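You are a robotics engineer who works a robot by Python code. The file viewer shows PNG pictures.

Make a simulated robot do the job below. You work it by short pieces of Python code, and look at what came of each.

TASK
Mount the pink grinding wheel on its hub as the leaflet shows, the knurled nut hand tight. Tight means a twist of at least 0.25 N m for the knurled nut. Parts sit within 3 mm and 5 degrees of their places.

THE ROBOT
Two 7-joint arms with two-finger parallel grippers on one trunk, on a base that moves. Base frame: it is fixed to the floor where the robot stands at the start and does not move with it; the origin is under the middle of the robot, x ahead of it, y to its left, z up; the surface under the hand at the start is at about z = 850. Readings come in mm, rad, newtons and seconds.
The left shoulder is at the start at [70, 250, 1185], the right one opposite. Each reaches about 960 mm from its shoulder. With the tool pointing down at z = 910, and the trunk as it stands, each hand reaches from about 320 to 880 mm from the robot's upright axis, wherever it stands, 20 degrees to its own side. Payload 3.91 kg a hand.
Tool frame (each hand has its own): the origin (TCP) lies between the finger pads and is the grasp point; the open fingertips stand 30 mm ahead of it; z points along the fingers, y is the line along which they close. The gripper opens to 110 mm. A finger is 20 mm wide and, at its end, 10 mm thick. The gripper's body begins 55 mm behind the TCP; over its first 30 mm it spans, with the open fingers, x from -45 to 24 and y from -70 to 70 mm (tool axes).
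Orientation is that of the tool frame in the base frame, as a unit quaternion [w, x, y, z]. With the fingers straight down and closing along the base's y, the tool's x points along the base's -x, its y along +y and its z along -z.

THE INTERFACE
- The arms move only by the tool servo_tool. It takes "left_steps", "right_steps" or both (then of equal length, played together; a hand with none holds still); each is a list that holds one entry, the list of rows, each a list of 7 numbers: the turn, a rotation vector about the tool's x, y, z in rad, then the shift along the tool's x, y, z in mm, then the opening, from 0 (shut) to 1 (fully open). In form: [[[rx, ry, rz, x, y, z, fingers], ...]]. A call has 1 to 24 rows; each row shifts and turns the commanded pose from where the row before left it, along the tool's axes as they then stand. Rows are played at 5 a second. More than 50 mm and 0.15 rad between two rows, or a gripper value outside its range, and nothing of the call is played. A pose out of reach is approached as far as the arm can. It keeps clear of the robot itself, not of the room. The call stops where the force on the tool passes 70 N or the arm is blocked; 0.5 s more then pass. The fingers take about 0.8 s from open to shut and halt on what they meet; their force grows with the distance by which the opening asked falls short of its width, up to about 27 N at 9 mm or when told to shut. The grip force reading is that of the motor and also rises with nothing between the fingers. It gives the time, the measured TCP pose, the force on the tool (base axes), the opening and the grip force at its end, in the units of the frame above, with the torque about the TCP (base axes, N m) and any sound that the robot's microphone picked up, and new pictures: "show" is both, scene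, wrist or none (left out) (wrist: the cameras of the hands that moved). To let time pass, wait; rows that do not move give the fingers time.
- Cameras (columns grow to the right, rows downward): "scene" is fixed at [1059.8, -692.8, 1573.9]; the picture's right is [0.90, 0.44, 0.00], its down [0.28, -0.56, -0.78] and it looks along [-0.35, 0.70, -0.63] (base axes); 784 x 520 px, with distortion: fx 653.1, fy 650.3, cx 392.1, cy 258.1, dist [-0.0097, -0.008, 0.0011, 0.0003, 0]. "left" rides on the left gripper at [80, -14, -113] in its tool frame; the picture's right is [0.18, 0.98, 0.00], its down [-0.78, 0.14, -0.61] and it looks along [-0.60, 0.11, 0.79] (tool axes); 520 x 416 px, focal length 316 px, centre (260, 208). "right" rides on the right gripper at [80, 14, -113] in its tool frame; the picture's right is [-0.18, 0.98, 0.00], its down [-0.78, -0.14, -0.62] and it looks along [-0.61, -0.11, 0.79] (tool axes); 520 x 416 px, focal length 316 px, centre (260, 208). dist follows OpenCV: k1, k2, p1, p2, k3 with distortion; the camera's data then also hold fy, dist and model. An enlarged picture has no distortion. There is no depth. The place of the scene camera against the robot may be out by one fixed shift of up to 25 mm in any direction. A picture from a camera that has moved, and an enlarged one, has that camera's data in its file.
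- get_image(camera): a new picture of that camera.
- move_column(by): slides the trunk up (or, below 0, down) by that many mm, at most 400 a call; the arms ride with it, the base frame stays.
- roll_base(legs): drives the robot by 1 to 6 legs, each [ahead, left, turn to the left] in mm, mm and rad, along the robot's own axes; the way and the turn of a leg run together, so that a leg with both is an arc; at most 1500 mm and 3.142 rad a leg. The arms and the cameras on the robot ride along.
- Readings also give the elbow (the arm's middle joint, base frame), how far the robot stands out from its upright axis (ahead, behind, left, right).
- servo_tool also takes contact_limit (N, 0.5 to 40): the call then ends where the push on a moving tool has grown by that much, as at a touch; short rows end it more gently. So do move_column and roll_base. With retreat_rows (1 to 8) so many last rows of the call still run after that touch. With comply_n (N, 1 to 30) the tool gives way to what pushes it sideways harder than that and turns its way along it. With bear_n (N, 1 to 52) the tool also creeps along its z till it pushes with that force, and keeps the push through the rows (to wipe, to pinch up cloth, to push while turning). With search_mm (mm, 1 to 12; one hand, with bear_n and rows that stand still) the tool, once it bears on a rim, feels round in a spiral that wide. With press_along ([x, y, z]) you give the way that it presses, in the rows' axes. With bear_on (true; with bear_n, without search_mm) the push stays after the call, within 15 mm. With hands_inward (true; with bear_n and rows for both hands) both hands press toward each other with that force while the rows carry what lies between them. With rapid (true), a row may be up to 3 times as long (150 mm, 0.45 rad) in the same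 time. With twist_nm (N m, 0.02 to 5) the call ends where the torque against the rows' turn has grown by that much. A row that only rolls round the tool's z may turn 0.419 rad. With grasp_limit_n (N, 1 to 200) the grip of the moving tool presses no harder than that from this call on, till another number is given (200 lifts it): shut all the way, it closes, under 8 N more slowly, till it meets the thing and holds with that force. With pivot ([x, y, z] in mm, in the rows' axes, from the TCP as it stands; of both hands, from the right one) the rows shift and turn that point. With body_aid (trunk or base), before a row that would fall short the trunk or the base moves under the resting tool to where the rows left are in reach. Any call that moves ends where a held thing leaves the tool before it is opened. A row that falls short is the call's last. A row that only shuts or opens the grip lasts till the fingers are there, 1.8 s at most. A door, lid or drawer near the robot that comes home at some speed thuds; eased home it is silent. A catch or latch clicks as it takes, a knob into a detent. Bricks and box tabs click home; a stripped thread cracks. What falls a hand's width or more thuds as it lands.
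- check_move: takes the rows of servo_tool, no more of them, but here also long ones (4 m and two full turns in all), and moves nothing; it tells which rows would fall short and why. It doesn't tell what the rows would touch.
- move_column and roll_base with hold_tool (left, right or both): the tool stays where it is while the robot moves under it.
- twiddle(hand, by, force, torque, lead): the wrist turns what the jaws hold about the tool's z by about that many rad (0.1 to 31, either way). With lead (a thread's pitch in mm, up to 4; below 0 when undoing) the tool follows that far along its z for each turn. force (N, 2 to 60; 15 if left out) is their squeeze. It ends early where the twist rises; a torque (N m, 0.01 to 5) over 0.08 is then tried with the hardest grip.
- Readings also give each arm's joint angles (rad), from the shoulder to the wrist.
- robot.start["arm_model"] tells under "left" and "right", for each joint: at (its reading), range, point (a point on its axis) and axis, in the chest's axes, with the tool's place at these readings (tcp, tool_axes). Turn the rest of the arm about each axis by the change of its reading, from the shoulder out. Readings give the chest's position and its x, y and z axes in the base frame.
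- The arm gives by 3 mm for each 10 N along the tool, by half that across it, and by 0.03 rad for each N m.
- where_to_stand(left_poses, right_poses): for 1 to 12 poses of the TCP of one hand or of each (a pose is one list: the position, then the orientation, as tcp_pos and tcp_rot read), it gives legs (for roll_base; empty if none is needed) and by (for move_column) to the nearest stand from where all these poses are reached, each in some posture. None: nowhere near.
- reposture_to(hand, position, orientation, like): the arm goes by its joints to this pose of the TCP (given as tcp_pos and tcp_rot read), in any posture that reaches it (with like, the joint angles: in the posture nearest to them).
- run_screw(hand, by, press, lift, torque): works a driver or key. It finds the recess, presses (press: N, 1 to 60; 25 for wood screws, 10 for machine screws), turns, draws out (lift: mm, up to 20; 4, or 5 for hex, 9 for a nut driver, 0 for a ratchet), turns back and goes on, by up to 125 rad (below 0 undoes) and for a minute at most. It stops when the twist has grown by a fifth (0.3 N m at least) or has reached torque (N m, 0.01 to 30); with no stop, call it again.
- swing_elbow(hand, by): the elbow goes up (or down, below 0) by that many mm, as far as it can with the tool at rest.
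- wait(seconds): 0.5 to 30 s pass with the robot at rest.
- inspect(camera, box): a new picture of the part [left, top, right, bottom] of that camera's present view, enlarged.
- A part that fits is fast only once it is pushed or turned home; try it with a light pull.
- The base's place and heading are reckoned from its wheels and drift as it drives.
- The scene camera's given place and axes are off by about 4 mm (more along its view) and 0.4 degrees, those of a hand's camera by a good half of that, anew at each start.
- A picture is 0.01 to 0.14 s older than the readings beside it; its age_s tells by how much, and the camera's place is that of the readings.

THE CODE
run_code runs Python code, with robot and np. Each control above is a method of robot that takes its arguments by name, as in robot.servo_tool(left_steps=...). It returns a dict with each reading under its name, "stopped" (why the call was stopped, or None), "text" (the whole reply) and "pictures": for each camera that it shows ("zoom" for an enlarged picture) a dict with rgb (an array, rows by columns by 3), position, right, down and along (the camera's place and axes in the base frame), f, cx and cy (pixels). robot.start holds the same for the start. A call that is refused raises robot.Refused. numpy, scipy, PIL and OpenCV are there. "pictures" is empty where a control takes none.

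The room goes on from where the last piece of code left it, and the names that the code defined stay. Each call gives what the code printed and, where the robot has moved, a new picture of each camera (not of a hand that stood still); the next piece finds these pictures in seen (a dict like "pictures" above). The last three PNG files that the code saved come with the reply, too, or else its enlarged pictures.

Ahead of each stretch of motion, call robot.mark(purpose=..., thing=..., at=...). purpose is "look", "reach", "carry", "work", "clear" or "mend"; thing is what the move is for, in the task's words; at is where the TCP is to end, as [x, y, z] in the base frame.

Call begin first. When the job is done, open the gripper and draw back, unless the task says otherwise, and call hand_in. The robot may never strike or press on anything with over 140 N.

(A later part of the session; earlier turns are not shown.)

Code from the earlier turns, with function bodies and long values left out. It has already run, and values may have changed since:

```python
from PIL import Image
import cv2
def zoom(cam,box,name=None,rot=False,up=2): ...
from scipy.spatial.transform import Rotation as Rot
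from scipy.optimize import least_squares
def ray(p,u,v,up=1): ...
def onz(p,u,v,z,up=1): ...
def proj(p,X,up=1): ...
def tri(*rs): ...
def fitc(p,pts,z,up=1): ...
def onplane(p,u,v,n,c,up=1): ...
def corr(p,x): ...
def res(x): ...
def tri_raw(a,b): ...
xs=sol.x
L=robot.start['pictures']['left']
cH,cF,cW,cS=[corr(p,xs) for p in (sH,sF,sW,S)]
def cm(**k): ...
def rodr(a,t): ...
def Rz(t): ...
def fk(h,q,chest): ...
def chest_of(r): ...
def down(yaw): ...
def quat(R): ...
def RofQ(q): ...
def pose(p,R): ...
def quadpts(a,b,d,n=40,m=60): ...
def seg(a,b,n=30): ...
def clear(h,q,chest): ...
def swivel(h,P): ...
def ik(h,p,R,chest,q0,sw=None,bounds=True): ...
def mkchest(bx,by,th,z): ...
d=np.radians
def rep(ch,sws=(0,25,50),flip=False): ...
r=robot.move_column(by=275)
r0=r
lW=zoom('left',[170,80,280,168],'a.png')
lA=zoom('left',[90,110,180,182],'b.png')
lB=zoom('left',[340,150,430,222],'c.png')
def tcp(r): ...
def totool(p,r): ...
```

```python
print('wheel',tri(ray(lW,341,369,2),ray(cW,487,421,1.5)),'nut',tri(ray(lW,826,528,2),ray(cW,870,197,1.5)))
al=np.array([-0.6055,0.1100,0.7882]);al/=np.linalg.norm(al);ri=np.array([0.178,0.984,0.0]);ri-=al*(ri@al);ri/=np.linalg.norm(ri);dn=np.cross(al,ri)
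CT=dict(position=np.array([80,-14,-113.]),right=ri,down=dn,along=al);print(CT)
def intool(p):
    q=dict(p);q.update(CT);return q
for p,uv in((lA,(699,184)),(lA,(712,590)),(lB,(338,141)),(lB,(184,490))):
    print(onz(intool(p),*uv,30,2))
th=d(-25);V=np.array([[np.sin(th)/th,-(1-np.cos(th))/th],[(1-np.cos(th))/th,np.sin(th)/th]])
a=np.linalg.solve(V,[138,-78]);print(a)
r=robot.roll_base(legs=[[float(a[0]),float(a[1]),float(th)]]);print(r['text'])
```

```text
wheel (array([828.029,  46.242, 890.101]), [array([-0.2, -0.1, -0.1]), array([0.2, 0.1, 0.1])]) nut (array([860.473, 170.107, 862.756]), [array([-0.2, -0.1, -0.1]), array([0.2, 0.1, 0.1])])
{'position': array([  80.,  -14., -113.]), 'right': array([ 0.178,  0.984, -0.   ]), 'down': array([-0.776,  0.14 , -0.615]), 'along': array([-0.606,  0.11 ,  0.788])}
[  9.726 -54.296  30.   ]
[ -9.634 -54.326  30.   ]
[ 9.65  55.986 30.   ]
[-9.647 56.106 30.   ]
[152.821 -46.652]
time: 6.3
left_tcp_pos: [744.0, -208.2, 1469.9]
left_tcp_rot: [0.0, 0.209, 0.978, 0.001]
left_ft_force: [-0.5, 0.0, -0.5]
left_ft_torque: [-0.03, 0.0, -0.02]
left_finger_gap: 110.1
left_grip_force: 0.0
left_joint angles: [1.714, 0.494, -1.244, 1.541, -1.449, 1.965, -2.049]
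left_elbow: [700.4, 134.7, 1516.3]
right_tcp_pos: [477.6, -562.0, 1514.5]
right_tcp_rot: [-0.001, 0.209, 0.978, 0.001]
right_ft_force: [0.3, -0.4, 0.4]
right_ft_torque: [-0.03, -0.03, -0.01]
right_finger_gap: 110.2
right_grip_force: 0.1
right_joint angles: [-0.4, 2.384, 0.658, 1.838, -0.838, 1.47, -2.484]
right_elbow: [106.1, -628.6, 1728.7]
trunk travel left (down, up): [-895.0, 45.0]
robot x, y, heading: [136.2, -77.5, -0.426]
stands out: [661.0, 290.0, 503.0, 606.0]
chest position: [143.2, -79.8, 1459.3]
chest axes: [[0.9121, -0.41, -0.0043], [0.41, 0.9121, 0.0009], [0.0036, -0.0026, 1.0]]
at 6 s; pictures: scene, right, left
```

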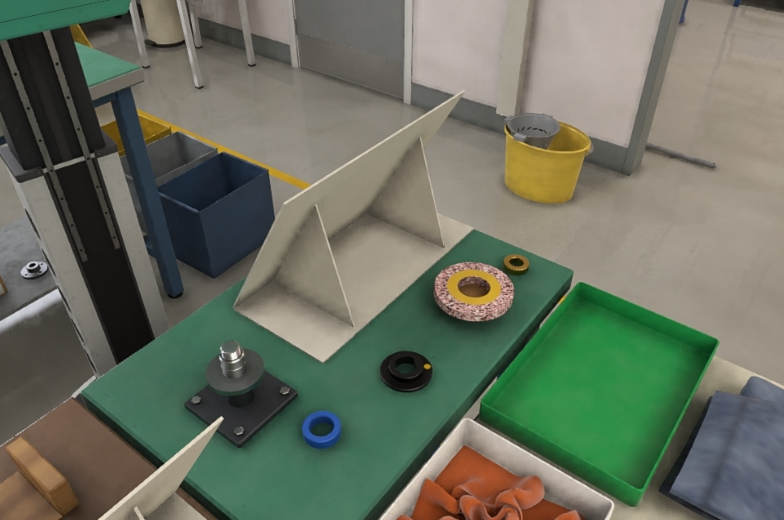

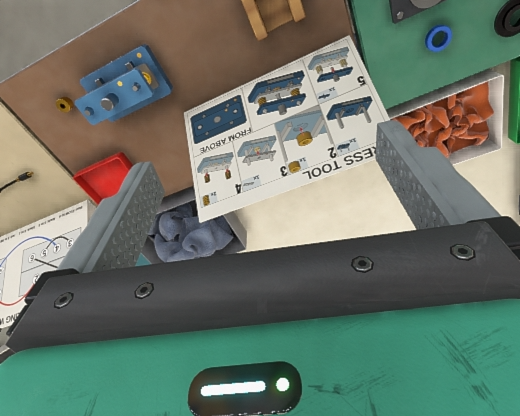

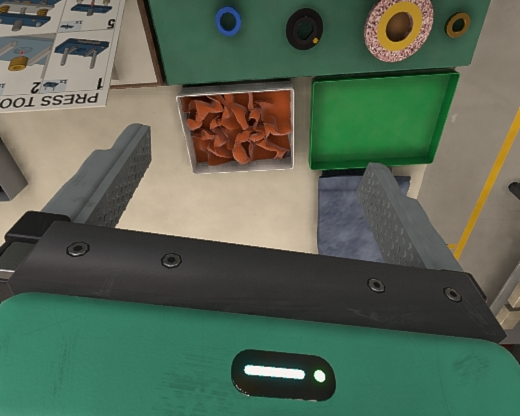

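```python
CT['position']=np.array([80,-14.87,-113.])
last=r
Lp=seen['left']
print(onz(Lp,228,21,862),onz(Lp,399,26,890),onz(Lp,458,25,862))
def chest_fit(r):
    cp,cR=chest_of(r);p,R,P=fk('left',r['left_joint angles'],(cp,cR));return cp+np.array(r['left_tcp_pos'])-p,cR
def state(r):
    t,R=tcp(r);ch=chest_fit(r);q=np.array(r['left_joint angles'])
    print('t',r['time'],'stop',r['stopped'],'tcp',t,'yaw %.2f'%np.degrees(np.arctan2(-R[0,1],R[1,1])),'z',R[:,2],'gap',r['left_finger_gap'],'grip',r['left_grip_force'],'F',r['left_ft_force'],'M',r['left_ft_torque'])
    print('  q',q,'sw %.0f'%np.degrees(swivel('left',fk('left',q,ch)[2])),'chest z',r['chest position'][2],{k:int(v) for k,v in clear('left',q,ch).items()})
    extra=[l for l in r['text'].splitlines() if not l.startswith(('time','left_','right_','trunk','robot x','stands','chest'))]
    if extra: print('  ',extra)
def plan(p,yaw,sw,show=True):
    ch=chest_fit(last);q0=np.array(last['left_joint angles'])
    q,e=ik('left',np.array(p,float),down(d(yaw)),ch,np.array([1.4,0.2,-2.2,1.3,-1.5,0.9,d(yaw)-1.6]),d(sw))
    print(q,e)
    if show:
      for s in np.linspace(0,1,7):
        qq=q0+(q-q0)*s;pp,R,P=fk('left',qq,ch);print(round(s,2),pp.round(),R[:,2].round(2),{k:int(v) for k,v in clear('left',qq,ch).items()})
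    return q
q=plan((742,-273,1000),79,40)
```

```text
[ 740.642 -270.306  862.   ] [824.83  48.17 890.  ] [857.864 171.872 862.   ]
[ 1.565  0.141 -2.37   1.275 -1.287  0.812 -0.317] 2.87594343936681e-13
0.0 [ 744. -208. 1470.] [ 0. -0. -1.] {'upper': 340, 'fore': 357, 'wrist': 423, 'cam': 446, 'grip': 347}
0.17 [ 741. -254. 1388.] [-0.05  0.   -1.  ] {'upper': 330, 'fore': 346, 'wrist': 353, 'cam': 379, 'grip': 267}
0.33 [ 737. -285. 1303.] [-0.09  0.01 -1.  ] {'upper': 320, 'fore': 334, 'wrist': 285, 'cam': 321, 'grip': 191}
0.5 [ 732. -300. 1218.] [-0.1   0.01 -0.99] {'upper': 309, 'fore': 287, 'wrist': 211, 'cam': 240, 'grip': 126}
0.67 [ 730. -302. 1137.] [-0.09  0.01 -1.  ] {'upper': 297, 'fore': 219, 'wrist': 153, 'cam': 157, 'grip': 105}
0.83 [ 733. -292. 1064.] [-0.06  0.01 -1.  ] {'upper': 285, 'fore': 171, 'wrist': 127, 'cam': 94, 'grip': 89}
1.0 [ 742. -273. 1000.] [-0.  0. -1.] {'upper': 273, 'fore': 122, 'wrist': 107, 'cam': 72, 'grip': 82}
at 6 s; pictures: none, as the robot has not moved
```

```python
CMD={}
def repost(p,yaw,q):
    global last
    R=down(d(yaw))
    r=robot.reposture_to(hand='left',position=[float(x) for x in p],orientation=[float(x) for x in quat(R)],like=[float(x) for x in q])
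    last=r;CMD['p']=np.array(p,float);CMD['R']=R;state(r);return r
robot.mark(purpose='reach',thing='blue bush',at=[741,-271,881])
q=plan((741,-271,985),79,40,False)
repost((741,-271,985),79,q);CMD['g']=1.0
```

```text
[ 1.537  0.135 -2.376  1.253 -1.297  0.798 -0.32 ] 1.4716176745897926e-13
t 9.4 stop None tcp [ 742.  -271.5  985.7] yaw 78.97 z [-0.003 -0.005 -1.   ] gap 110.1 grip 0.0 F [-0.1, 0.1, 0.8] M [-0.01, 0.0, 0.01]
  q [ 1.524  0.15  -2.346  1.251 -1.325  0.813 -0.318] sw 38 chest z 1460.5 {'upper': 257, 'fore': 111, 'wrist': 105, 'cam': 71, 'grip': 82}
at 9 s; pictures: scene, left
```

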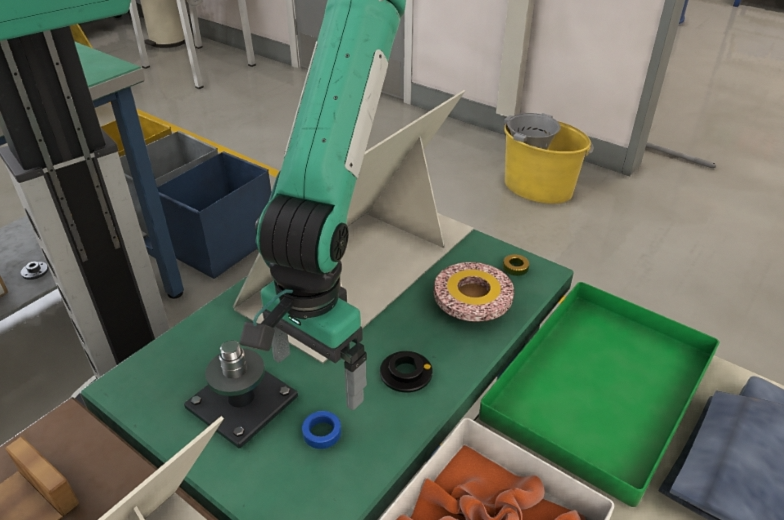

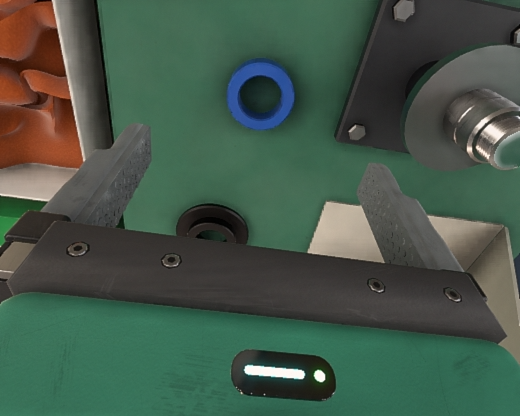

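```python
from scipy.ndimage import map_coordinates,gaussian_filter
def at_pose(p,t,R):
    q=dict(p);q['position']=t+R@CT['position']
    for k in('right','down','along'):q[k]=R@CT[k]
    return q
def campose(p):
    A=np.array([p['right'],p['down'],p['along']]).T;B=np.array([CT['right'],CT['down'],CT['along']]).T
    R=Rot.from_matrix(A@B.T).as_matrix();return p['position']-R@np.array([80,-14,-113.]),R
def look(X,rad,name=None,usecmd=True):
    t,R=tcp(last);full=at_pose(dict(f=316.4,cx=260.,cy=208.),t,R)
    u,v=proj(full,X)[0];w=max(44,rad*316.4/((np.array(X)-full['position'])@full['along'])*1.25);h=w*0.8
    u=np.clip(u,w,520-w);v=np.clip(v,h,416-h)
    p=zoom('left',[int(u-w),int(v-h),int(u+w),int(v+h)],name)
    ps=[(t,R),campose(p)]+([(CMD['p'],CMD['R'])] if usecmd else [])
    return at_pose(p,np.mean([a for a,b in ps],0),Rot.from_matrix([b for a,b in ps]).mean().as_matrix())
def circ(c,r,z,a0=0,a1=360,n=90):
    a=d(np.linspace(a0,a1,n));return np.c_[c[0]+r*np.cos(a),c[1]+r*np.sin(a),np.full(n,z)]
def edgefit(p,c,r,z,w=1.5,a0=0,a1=360,fixr=False,it=3):
    im=gaussian_filter(p['rgb'].astype(float),(0.8,0.8,0));c=np.array(c[:2],float)
    for k in range(it):
        pts=[]
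        for a in d(np.linspace(a0,a1,90)):
            rr=np.linspace(r-w,r+w,41);X=np.c_[c[0]+rr*np.cos(a),c[1]+rr*np.sin(a),np.full(41,z)]
            uv=proj(p,X)
            if uv.min()<1 or uv[:,0].max()>im.shape[1]-2 or uv[:,1].max()>im.shape[0]-2: continue
            s=np.array([map_coordinates(im[...,j],[uv[:,1],uv[:,0]],order=1) for j in range(3)])
            g=np.linalg.norm(np.gradient(s,axis=1),axis=0);pts.append(X[np.argmax(g),:2])
        pts=np.array(pts)
        s=least_squares(lambda x:np.linalg.norm(pts-x[:2],axis=1)-(r if fixr else x[2]),[*c,r],loss='cauchy',f_scale=0.15)
        c=s.x[:2];r=r if fixr else s.x[2];w=max(0.7,w*0.6)
    return c,round(r,2),round(float(np.median(abs(s.fun))),3)
def overlay(p,curves,name,up=2):
    im=cv2.resize(p['rgb'],None,fx=up,fy=up,interpolation=cv2.INTER_CUBIC)
    for X in curves:
        for u,v in proj(p,X,up):
            if abs(u)<5000 and abs(v)<5000: cv2.circle(im,(int(round(u)),int(round(v))),1,(255,0,0),-1)
    Image.fromarray(im).save(name)
b1=look((741,-271,862),35);h1=look((616,-279,935),50)
f=edgefit(b1,(741,-271),25,862,3,0,180);print(f)
overlay(b1,[circ(f[0],f[1],862)],'a.png')
overlay(h1,[circ((616,-279),38,913.6),circ((616,-279),10.5,959)],'b.png')
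```

```text
(array([ 741.621, -272.221]), np.float64(25.14), 0.011)
at 9 s; pictures: a.png, b.png
```

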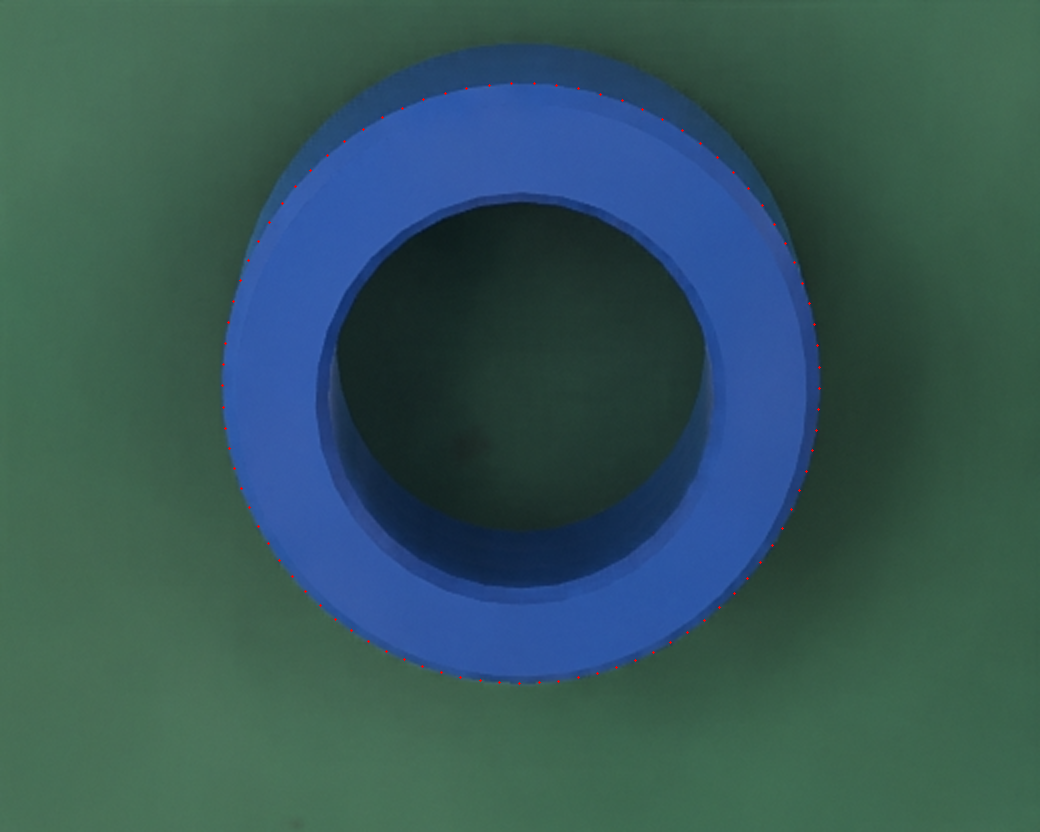

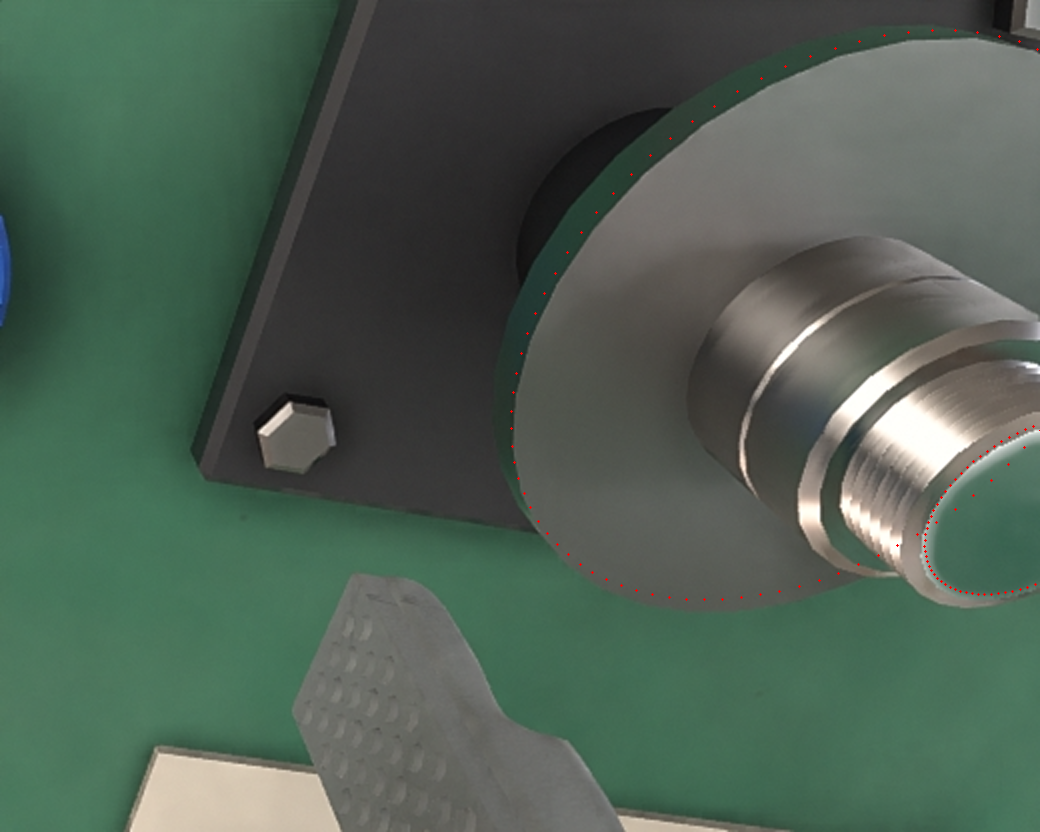

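```python
def rows_to(poses):
    p,R=CMD['p'].copy(),CMD['R'].copy();rows=[]
    for pp,RR,g in poses:
        rows.append([float(x) for x in [*Rot.from_matrix(R.T@RR).as_rotvec(),*(R.T@(pp-p)),g]]);p,R=np.array(pp,float),RR
    return rows
def line(p,R=None,g=None,n=None,ease=True,gfrac=1.0):
    p0,R0,g0=CMD['p'],CMD['R'],CMD['g'];p=np.array(p,float);R=R0 if R is None else R;g=g0 if g is None else g
    w=Rot.from_matrix(R0.T@R).as_rotvec()
    if n is None:n=int(max(2,np.ceil(np.linalg.norm(p-p0)/18),np.ceil(np.linalg.norm(w)/0.09)))
    out=[]
    for i in range(1,n+1):
        t=i/n;s=t*t*(3-2*t) if ease else t
        out.append((p0+(p-p0)*s,R0@Rot.from_rotvec(w*s).as_matrix(),g0+(g-g0)*min(1,t/gfrac)))
    return out
def run(poses,**k):
    global last
    r=robot.servo_tool(left_steps=[rows_to(poses)],**k);last=r
    if r['stopped'] or 'bear_n' in k or 'comply_n' in k: CMD['p'],CMD['R']=tcp(r)
    else: CMD['p'],CMD['R']=np.array(poses[-1][0],float),poses[-1][1]
    CMD['g']=poses[-1][2];state(r);return r
def still(g=None,n=1): return [(CMD['p'].copy(),CMD['R'].copy(),CMD['g'] if g is None else g)]*n
run(line((741.6,-272.4,883),g=68/110,n=7,gfrac=0.7))
b2=look((741.6,-272.4,862),45)
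for z in (861,862,863,864): print(z,edgefit(b2,(741.6,-272.4),25,z,3,30,150))
f=edgefit(b2,(741.6,-272.4),25,862,3,30,150)
overlay(b2,[circ(f[0],f[1],862)],'a.png')
```

```text
t 11.3 stop None tcp [ 742.4 -272.5  884.6] yaw 79.13 z [ 0.  0. -1.] gap 67.9 grip 0.1 F [1.1, 0.2, -0.3] M [0.02, -0.01, 0.01]
  q [ 1.246  0.115 -2.201  0.969 -1.477  0.84  -0.415] sw 27 chest z 1460.4 {'upper': 151, 'fore': 47, 'wrist': 110, 'cam': 62, 'grip': 121}
   ["left joints allow a turn about the tool's z of: [2.443, -3.491]"]
861 (array([ 741.272, -275.112]), np.float64(27.76), 0.457)
862 (array([ 739.66 , -272.148]), np.float64(23.97), 0.481)
863 (array([ 742.059, -268.924]), np.float64(22.66), 0.517)
864 (array([ 741.373, -266.557]), np.float64(19.44), 0.537)
at 11 s; pictures: scene, left, a.png
```

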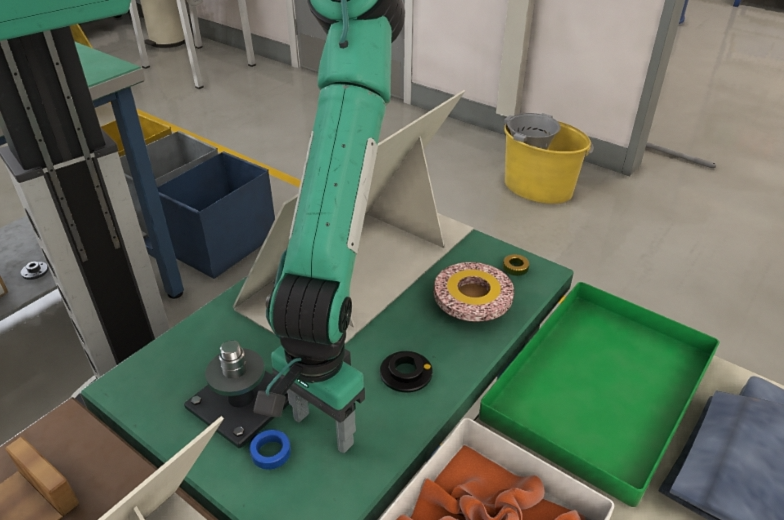

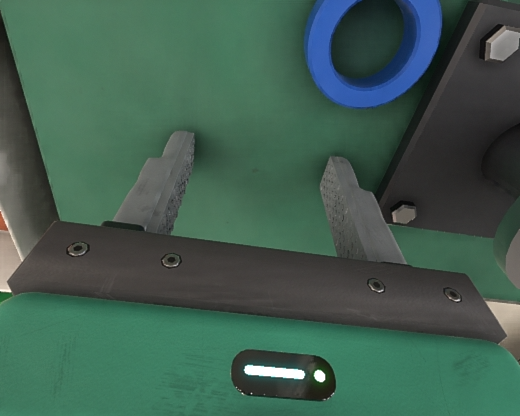

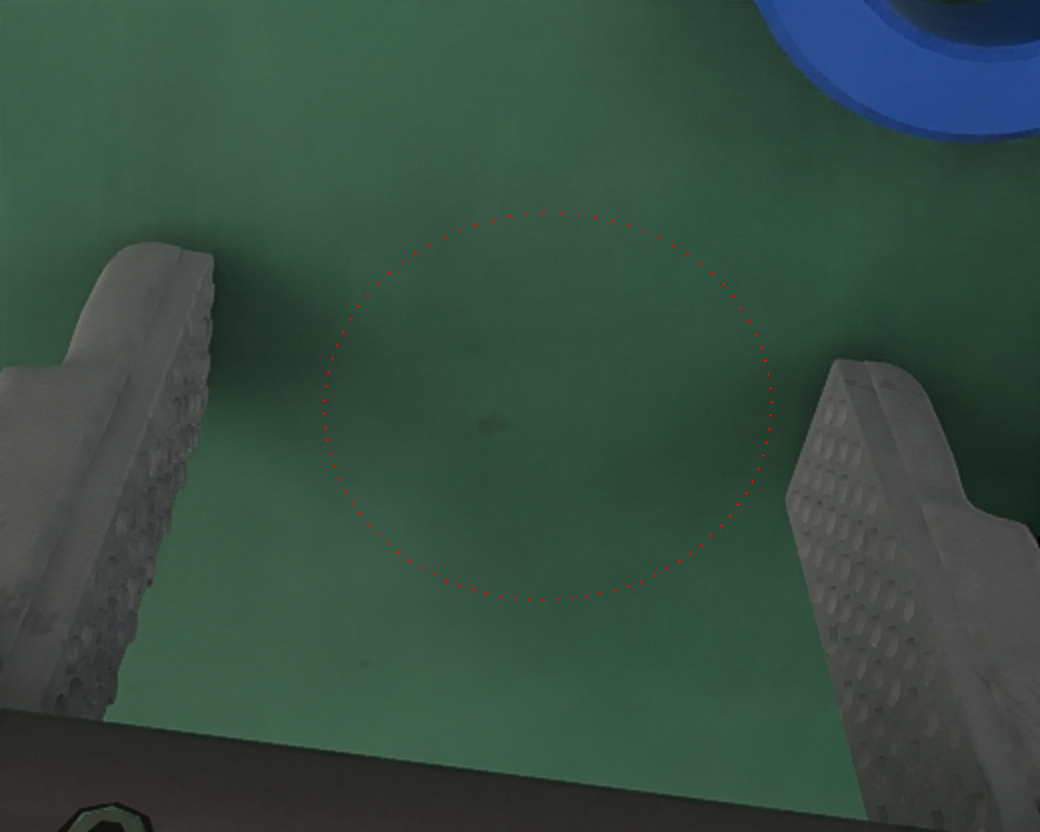

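```python
print(last['text'])
ch=chest_fit(last)
def simpath(poses,q=None,ch=None,verbose=True):
    q=np.array(last['left_joint angles']) if q is None else q;ch=chest_fit(last) if ch is None else ch
    mins={}
    for p,R,g in poses:
        q,e=ik('left',p,R,ch,q);c=clear('left',q,ch)
        for k,v in c.items(): mins[k]=int(min(mins.get(k,999),v))
    if verbose: print('sim',q,'sw %.0f'%np.degrees(swivel('left',fk('left',q,ch)[2])),mins,round(e,2))
    return q
simpath([(np.array([741.6,-272,z]),down(d(79)),1) for z in np.linspace(985,884,10)],np.array([1.524,0.15,-2.346,1.251,-1.325,0.813,-0.318]))
g=onz(seen['left'],372,30,863);print(g)
b3=look(g,30)
f=edgefit(b3,g,25,863,4,-20,200);print(f)
overlay(b3,[circ(f[0],f[1],863)],'a.png')
s3=corr(zoom('scene',[190,370,370,490],'b.png',up=1.5),xs)
print(edgefit(s3,f[0],25,862,3,30,210))
```

```text
time: 11.3
left_tcp_pos: [742.4, -272.5, 884.6]
left_tcp_rot: [0.0, -0.637, 0.771, 0.0]
left_ft_force: [1.1, 0.2, -0.3]
left_ft_torque: [0.02, -0.01, 0.01]
left_finger_gap: 67.9
left_grip_force: 0.1
left_joint angles: [1.246, 0.115, -2.201, 0.969, -1.477, 0.84, -0.415]
left_elbow: [657.2, -4.1, 1319.3]
right_tcp_pos: [477.3, -561.7, 1514.7]
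right_tcp_rot: [-0.001, 0.209, 0.978, 0.001]
right_ft_force: [-0.3, 0.3, -0.1]
right_ft_torque: [-0.03, 0.0, 0.01]
right_finger_gap: 110.2
right_grip_force: 0.0
right_joint angles: [-0.4, 2.384, 0.658, 1.836, -0.836, 1.47, -2.484]
right_elbow: [108.2, -628.5, 1726.3]
left joints allow a turn about the tool's z of: [2.443, -3.491]
trunk travel left (down, up): [-895.0, 45.0]
robot x, y, heading: [136.1, -77.3, -0.426]
stands out: [692.0, 290.0, 366.0, 606.0]
chest position: [141.8, -79.8, 1460.4]
chest axes: [[0.9122, -0.4098, -0.0039], [0.4098, 0.9122, 0.0011], [0.0031, -0.0026, 1.0]]
sim [ 1.299  0.068 -2.349  0.968 -1.322  0.767 -0.435] sw 36 {'upper': 168, 'fore': 51, 'wrist': 106, 'cam': 61, 'grip': 83} 0.0
[ 701.798 -332.443  863.   ]
(array([ 699.447, -327.921]), np.float64(24.89), 0.046)
(array([ 698.667, -329.431]), np.float64(25.19), 0.068)
at 11 s; pictures: a.png, b.png
```

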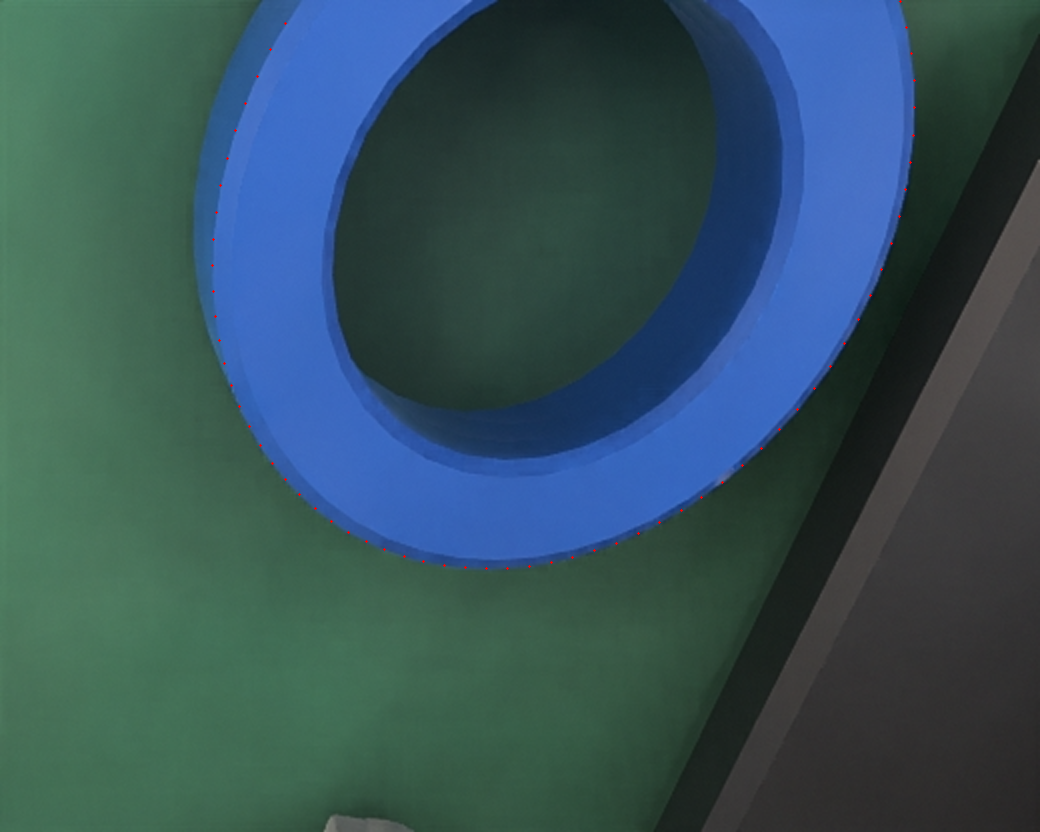

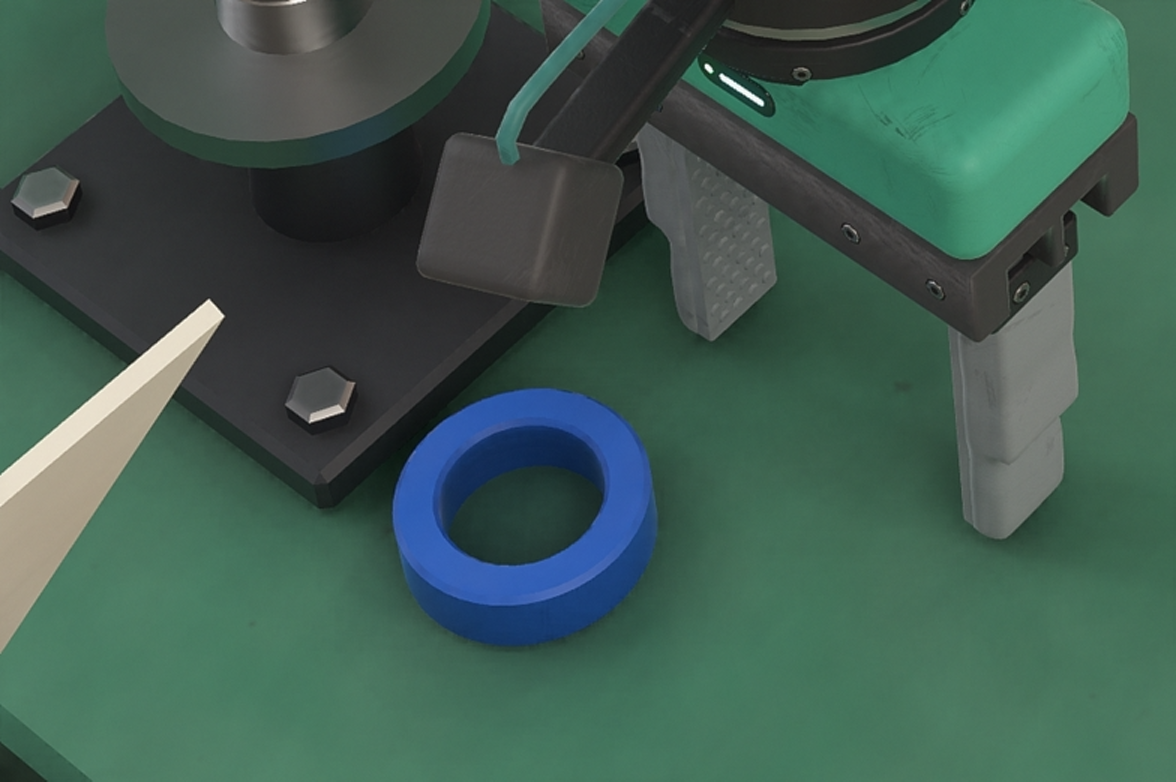

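```python
from scipy.interpolate import CubicSpline
def bez(ctrl,R=None,g=None,n=12,r0=0.0,r1=1.0):
    p0,R0,g0=CMD['p'],CMD['R'],CMD['g'];R=R0 if R is None else R;g=g0 if g is None else g
    w=Rot.from_matrix(R0.T@R).as_rotvec();out=[]
    for i in range(1,n+1):
        t=i/n;s=t*t*(3-2*t);P=np.array([p0,*ctrl],float)
        while len(P)>1:P=P[:-1]*(1-s)+P[1:]*s
        u=np.clip((t-r0)/(r1-r0),0,1);u=0.5*u+0.5*u*u*(3-2*u)
        out.append((P[0],R0@Rot.from_rotvec(w*u).as_matrix(),g0+(g-g0)*min(1,t*2)))
    return out
for z in (915,883):
  for sw in (20,5,-10):
    q,e=ik('left',np.array([699.3,-328.3,z]),down(0),chest_fit(last),np.array([1.2,0.1,-2,1,-1.5,0.9,-1.8]),d(sw));print(z,sw,q,{k:int(v) for k,v in clear('left',q,chest_fit(last)).items()})
robot.mark(purpose='mend',thing='blue bush',at=[699.3,-328.3,883])
run(bez([(741.6,-272.4,925),(720,-300,930),(699.3,-328.3,920)],down(d(0)),g=80/110,n=13));
```

```text
915 20 [ 1.252  0.047 -2.106  1.013 -1.573  0.942 -1.664] {'upper': 154, 'fore': 58, 'wrist': 71, 'cam': 112, 'grip': 45}
915 5 [ 1.141  0.097 -1.867  1.013 -1.791  1.073 -1.682] {'upper': 118, 'fore': 40, 'wrist': 71, 'cam': 112, 'grip': 45}
915 -10 [ 1.02   0.118 -1.622  1.014 -1.998  1.198 -1.728] {'upper': 85, 'fore': 21, 'wrist': 71, 'cam': 112, 'grip': 45}
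883 20 [ 1.192  0.01  -2.121  0.908 -1.559  0.91  -1.717] {'upper': 133, 'fore': 37, 'wrist': 67, 'cam': 100, 'grip': 38}
883 5 [ 1.091  0.056 -1.88   0.908 -1.784  1.029 -1.731] {'upper': 102, 'fore': 19, 'wrist': 67, 'cam': 100, 'grip': 38}
883 -10 [ 0.983  0.076 -1.635  0.908 -1.998  1.142 -1.774] {'upper': 76, 'fore': 0, 'wrist': 67, 'cam': 100, 'grip': 38}
t 14.4 stop None tcp [ 699.3 -328.1  922.3] yaw 0.23 z [-0.004  0.002 -1.   ] gap 80.6 grip 0.0 F [-0.4, -0.6, 0.2] M [0.03, -0.03, -0.04]
  q [ 1.292  0.037 -2.164  1.028 -1.511  0.915 -1.658] sw 24 chest z 1460.4 {'upper': 169, 'fore': 67, 'wrist': 72, 'cam': 115, 'grip': 47}
   ["left joints allow a turn about the tool's z of: [1.222, -4.712]"]
at 14 s; pictures: scene, left
```

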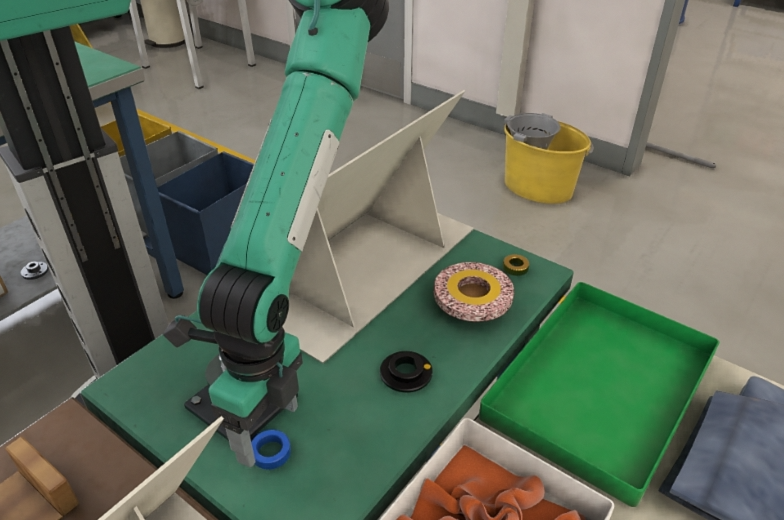

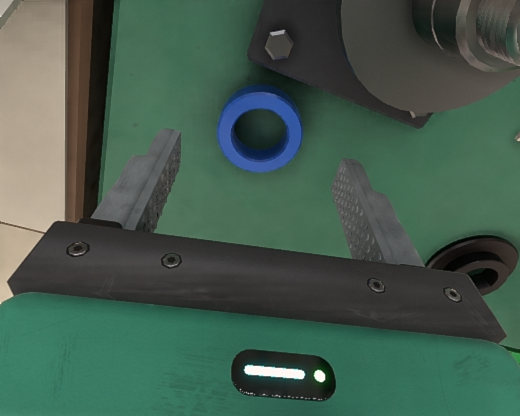

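```python
b4=look((699.3,-328.3,863),32)
f=edgefit(b4,(699.3,-328.3),25,863,3,-80,80);print(f)
run(line((*f[0],882),n=7),contact_limit=6)
b5=look((*f[0],863),45)
f5=edgefit(b5,f[0],25,863,3,-80,80);print(f5)
overlay(b5,[circ(f5[0],f5[1],863)],'a.png')
```

```text
(array([ 698.69 , -329.021]), np.float64(24.94), 0.009)
t 16.6 stop None tcp [ 698.3 -329.6  883. ] yaw 0.23 z [-0.006  0.004 -1.   ] gap 80.6 grip 0.0 F [-0.7, -1.0, -1.0] M [0.03, -0.01, -0.01]
  q [ 1.206 -0.003 -2.162  0.901 -1.513  0.892 -1.719] sw 23 chest z 1460.4 {'upper': 138, 'fore': 40, 'wrist': 65, 'cam': 99, 'grip': 37}
   ["left joints allow a turn about the tool's z of: [1.222, -4.712]"]
(array([ 699.696, -329.358]), np.float64(24.86), 0.048)
at 17 s; pictures: scene, left, a.png
```

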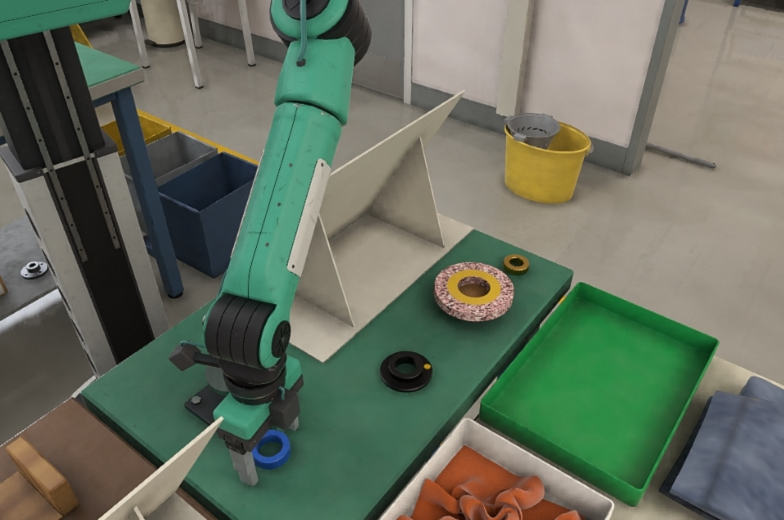

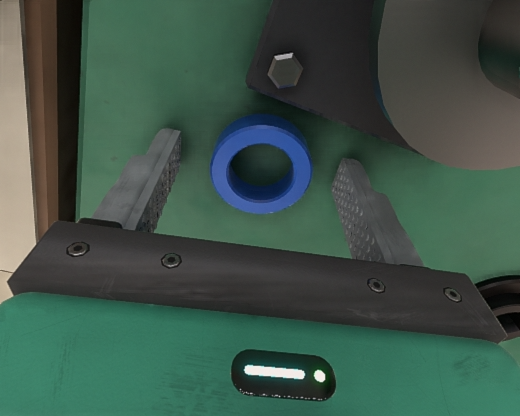

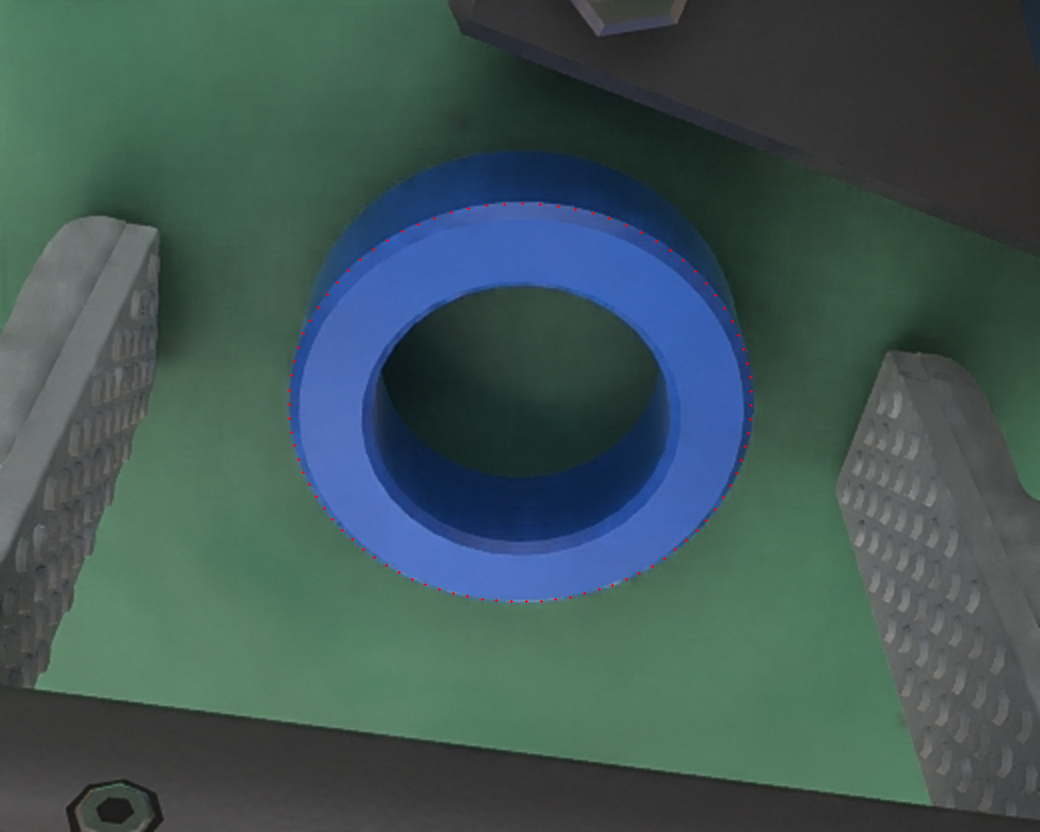

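```python
robot.mark(purpose='reach',thing='blue bush',at=[698.7,-329,882])
r=run(still(0.0),grasp_limit_n=20)
if 45<r['left_finger_gap']<52:
    robot.mark(purpose='carry',thing='blue bush',at=[616,-278.5,947])
    run(bez([(698.7,-329,990),(690,-324,1025),(616,-278.5,1006)],n=14))
    b6=look(CMD['p']+[0,0,-30],50,'a.png')
```

```text
t 17.9 stop None tcp [ 698.5 -329.3  883.5] yaw -0.11 z [-0.004  0.002 -1.   ] gap 48.9 grip 18.2 F [-0.5, 0.0, 1.8] M [-0.03, -0.01, 0.01]
  q [ 1.206 -0.003 -2.162  0.902 -1.513  0.892 -1.724] sw 23 chest z 1460.4 {'upper': 138, 'fore': 40, 'wrist': 66, 'cam': 99, 'grip': 38}
   ["left joints allow a turn about the tool's z of: [1.222, -4.712]"]
t 21.0 stop None tcp [ 615.9 -278.4 1007.4] yaw -0.00 z [-0.002  0.002 -1.   ] gap 48.9 grip 17.7 F [-0.1, 0.2, -0.6] M [-0.01, 0.0, -0.02]
  q [ 1.511  0.171 -2.213  1.592 -1.662  0.923 -1.25 ] sw 27 chest z 1460.2 {'upper': 255, 'fore': 96, 'wrist': 73, 'cam': 138, 'grip': 48}
   ["left joints allow a turn about the tool's z of: [1.745, -4.363]"]
at 21 s; pictures: scene, left, a.png
```

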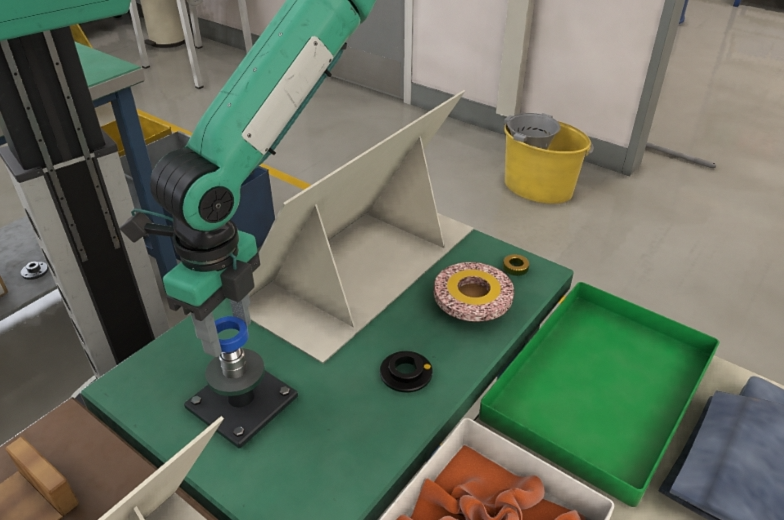

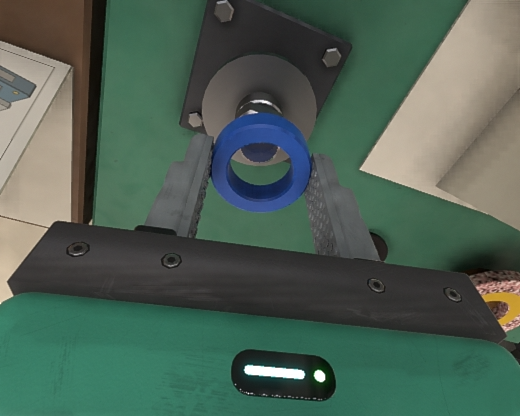

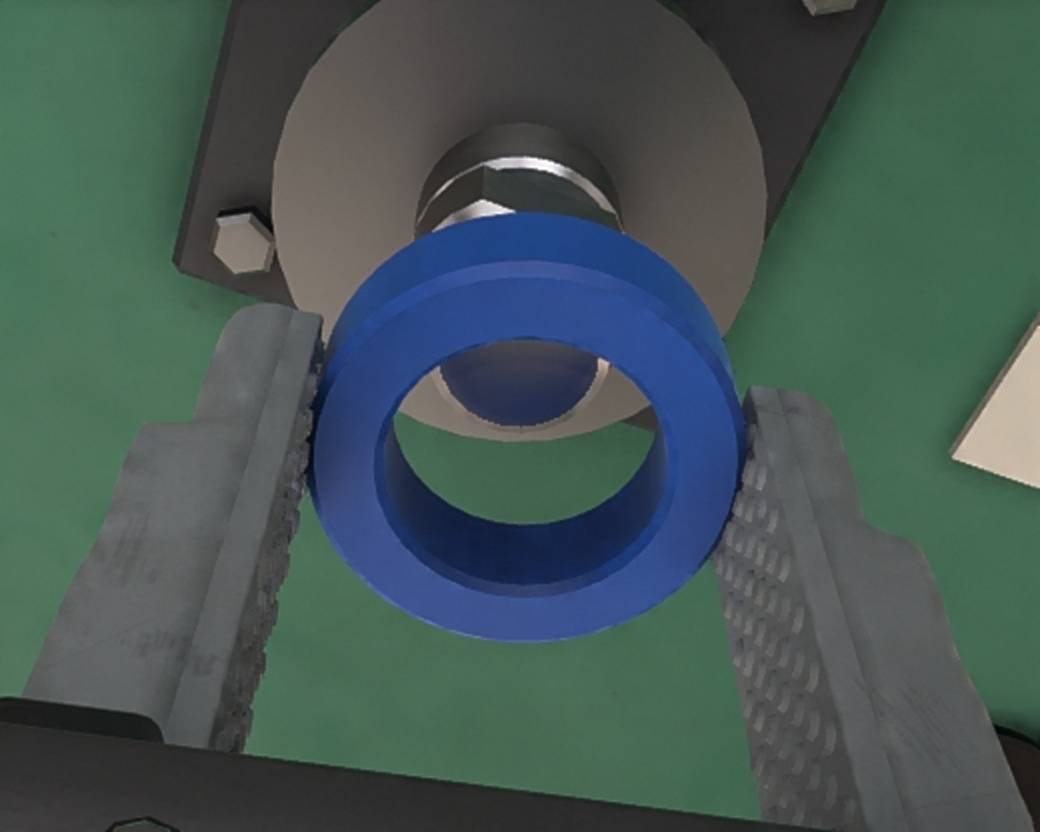

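```python
def sized(p,f,z,rtrue):
    X=np.array([*f[0],z]);return p['position']+(X-p['position'])*rtrue/f[1]
def posefrom(p):
    A=np.array([p['right'],p['down'],p['along']]).T;B=np.array([CT['right'],CT['down'],CT['along']]).T
    R=A@B.T;return p['position']-R@CT['position'],R
print('pose',posefrom(b6)[0])
c0=fitc(b6,[(312,460),(527,261),(742,450),(527,641)],987,2);print(c0)
fb=edgefit(b6,c0[0],c0[1]/2,987,0.8);print('bush',fb,sized(b6,fb,987,25))
c0=fitc(b6,[(272,205),(767,205),(520,440),(345,25),(695,22)],914,2);print(c0)
fh=edgefit(b6,c0[0],c0[1]/2,914,1.0);print('hubfl',fh,sized(b6,fh,914,37.9))
print('top',fitc(b6,[(440,368),(520,425),(598,363),(468,409),(572,406)],959,2))
print('base',fitc(b6,[(520,122),(425,183),(615,185),(465,139),(575,140)],914,2))
fh1=edgefit(h1,(616,-277.5),38,914,1.5,-60,100);print('h1',fh1,sized(h1,fh1,914,37.9))
def rayto(p,X): v=np.array(X)-p['position'];return p['position'],v/np.linalg.norm(v)
print(tri(rayto(b6,[*fh[0],914]),rayto(h1,[*fh1[0],914])))
overlay(b6,[circ(fb[0],fb[1],987),circ(fh[0],fh[1],914),circ(fh[0],15.5,914),circ(fh[0],10.5,959)],'a.png')
```

```text
pose [ 616.515 -278.577 1006.551]
(array([ 616.493, -278.388]), np.float64(49.06460907316754), array([-0.29,  0.31, -0.29,  0.27]))
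bush (array([ 616.562, -278.582]), np.float64(24.96), 0.068) [ 616.69  -278.557  986.787]
(array([ 616.753, -279.078]), np.float64(76.85589102011231), array([-0.07, -0.26,  0.13, -0.04,  0.24]))
hubfl (array([ 617.269, -279.194]), np.float64(38.27), 0.074) [ 616.49  -279.333  915.988]
top (array([ 616.405, -279.411]), np.float64(20.797710854430324), array([-0.02,  0.01,  0.02,  0.02, -0.03]))
base (array([ 617.33, -279.08]), np.float64(32.00774289848986), array([ 0.17,  0.02,  0.04, -0.1 , -0.14]))
h1 (array([ 614.862, -277.666]), np.float64(38.61), 0.07) [ 617.191 -279.037  917.398]
(array([ 616.456, -279.013,  916.415]), [array([-0.1, -0.3, -0.1]), array([0.1, 0.3, 0.1])])
at 21 s; pictures: a.png
```

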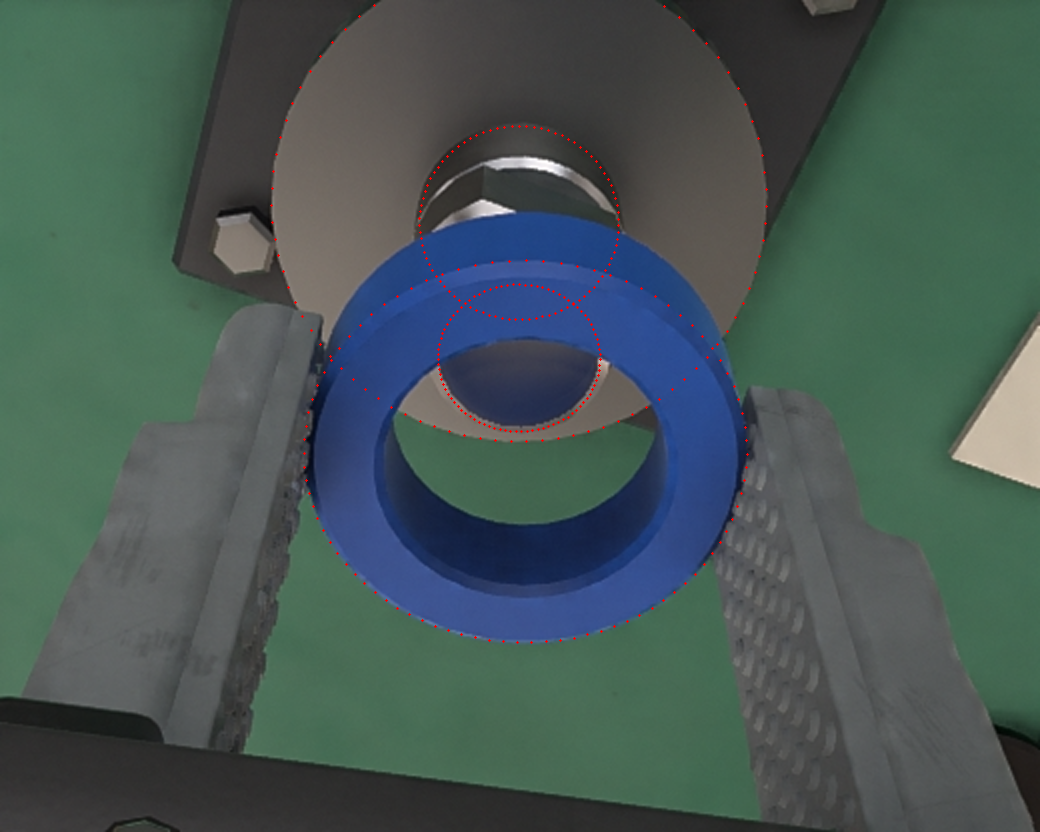

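```python
HUB=np.array([616.3,-279.3])
run(bez([(616,-279.3,990),(616,-279.3,970),(616,-279.3,946)],n=16),contact_limit=8)
b7=look([*HUB,925],50,'a.png')
s=corr(zoom('scene',[190,325,280,385],'b.png',up=1.5),xs)
```

```text
t 24.9 stop stopped in row 16 (left hand): the force on the tool changed by as much as was asked; the commanded pose now lies on the row's line, as far along as the tool got tcp [ 616.  -278.9  950.1] yaw -0.00 z [-0.002  0.002 -1.   ] gap 48.9 grip 18.1 F [-0.4, 0.9, 0.7] M [0.01, 0.01, 0.0]
  q [ 1.374  0.157 -2.192  1.473 -1.742  0.913 -1.281] sw 23 chest z 1461.4 {'upper': 201, 'fore': 51, 'wrist': 73, 'cam': 128, 'grip': 57}
   ["left joints allow a turn about the tool's z of: [1.571, -4.887]", "stopped in row 16 (left hand): the force on the tool changed by as much as was asked; the commanded pose now lies on the row's line, as far along as the tool got"]
at 25 s; pictures: scene, left, a.png, b.png
```

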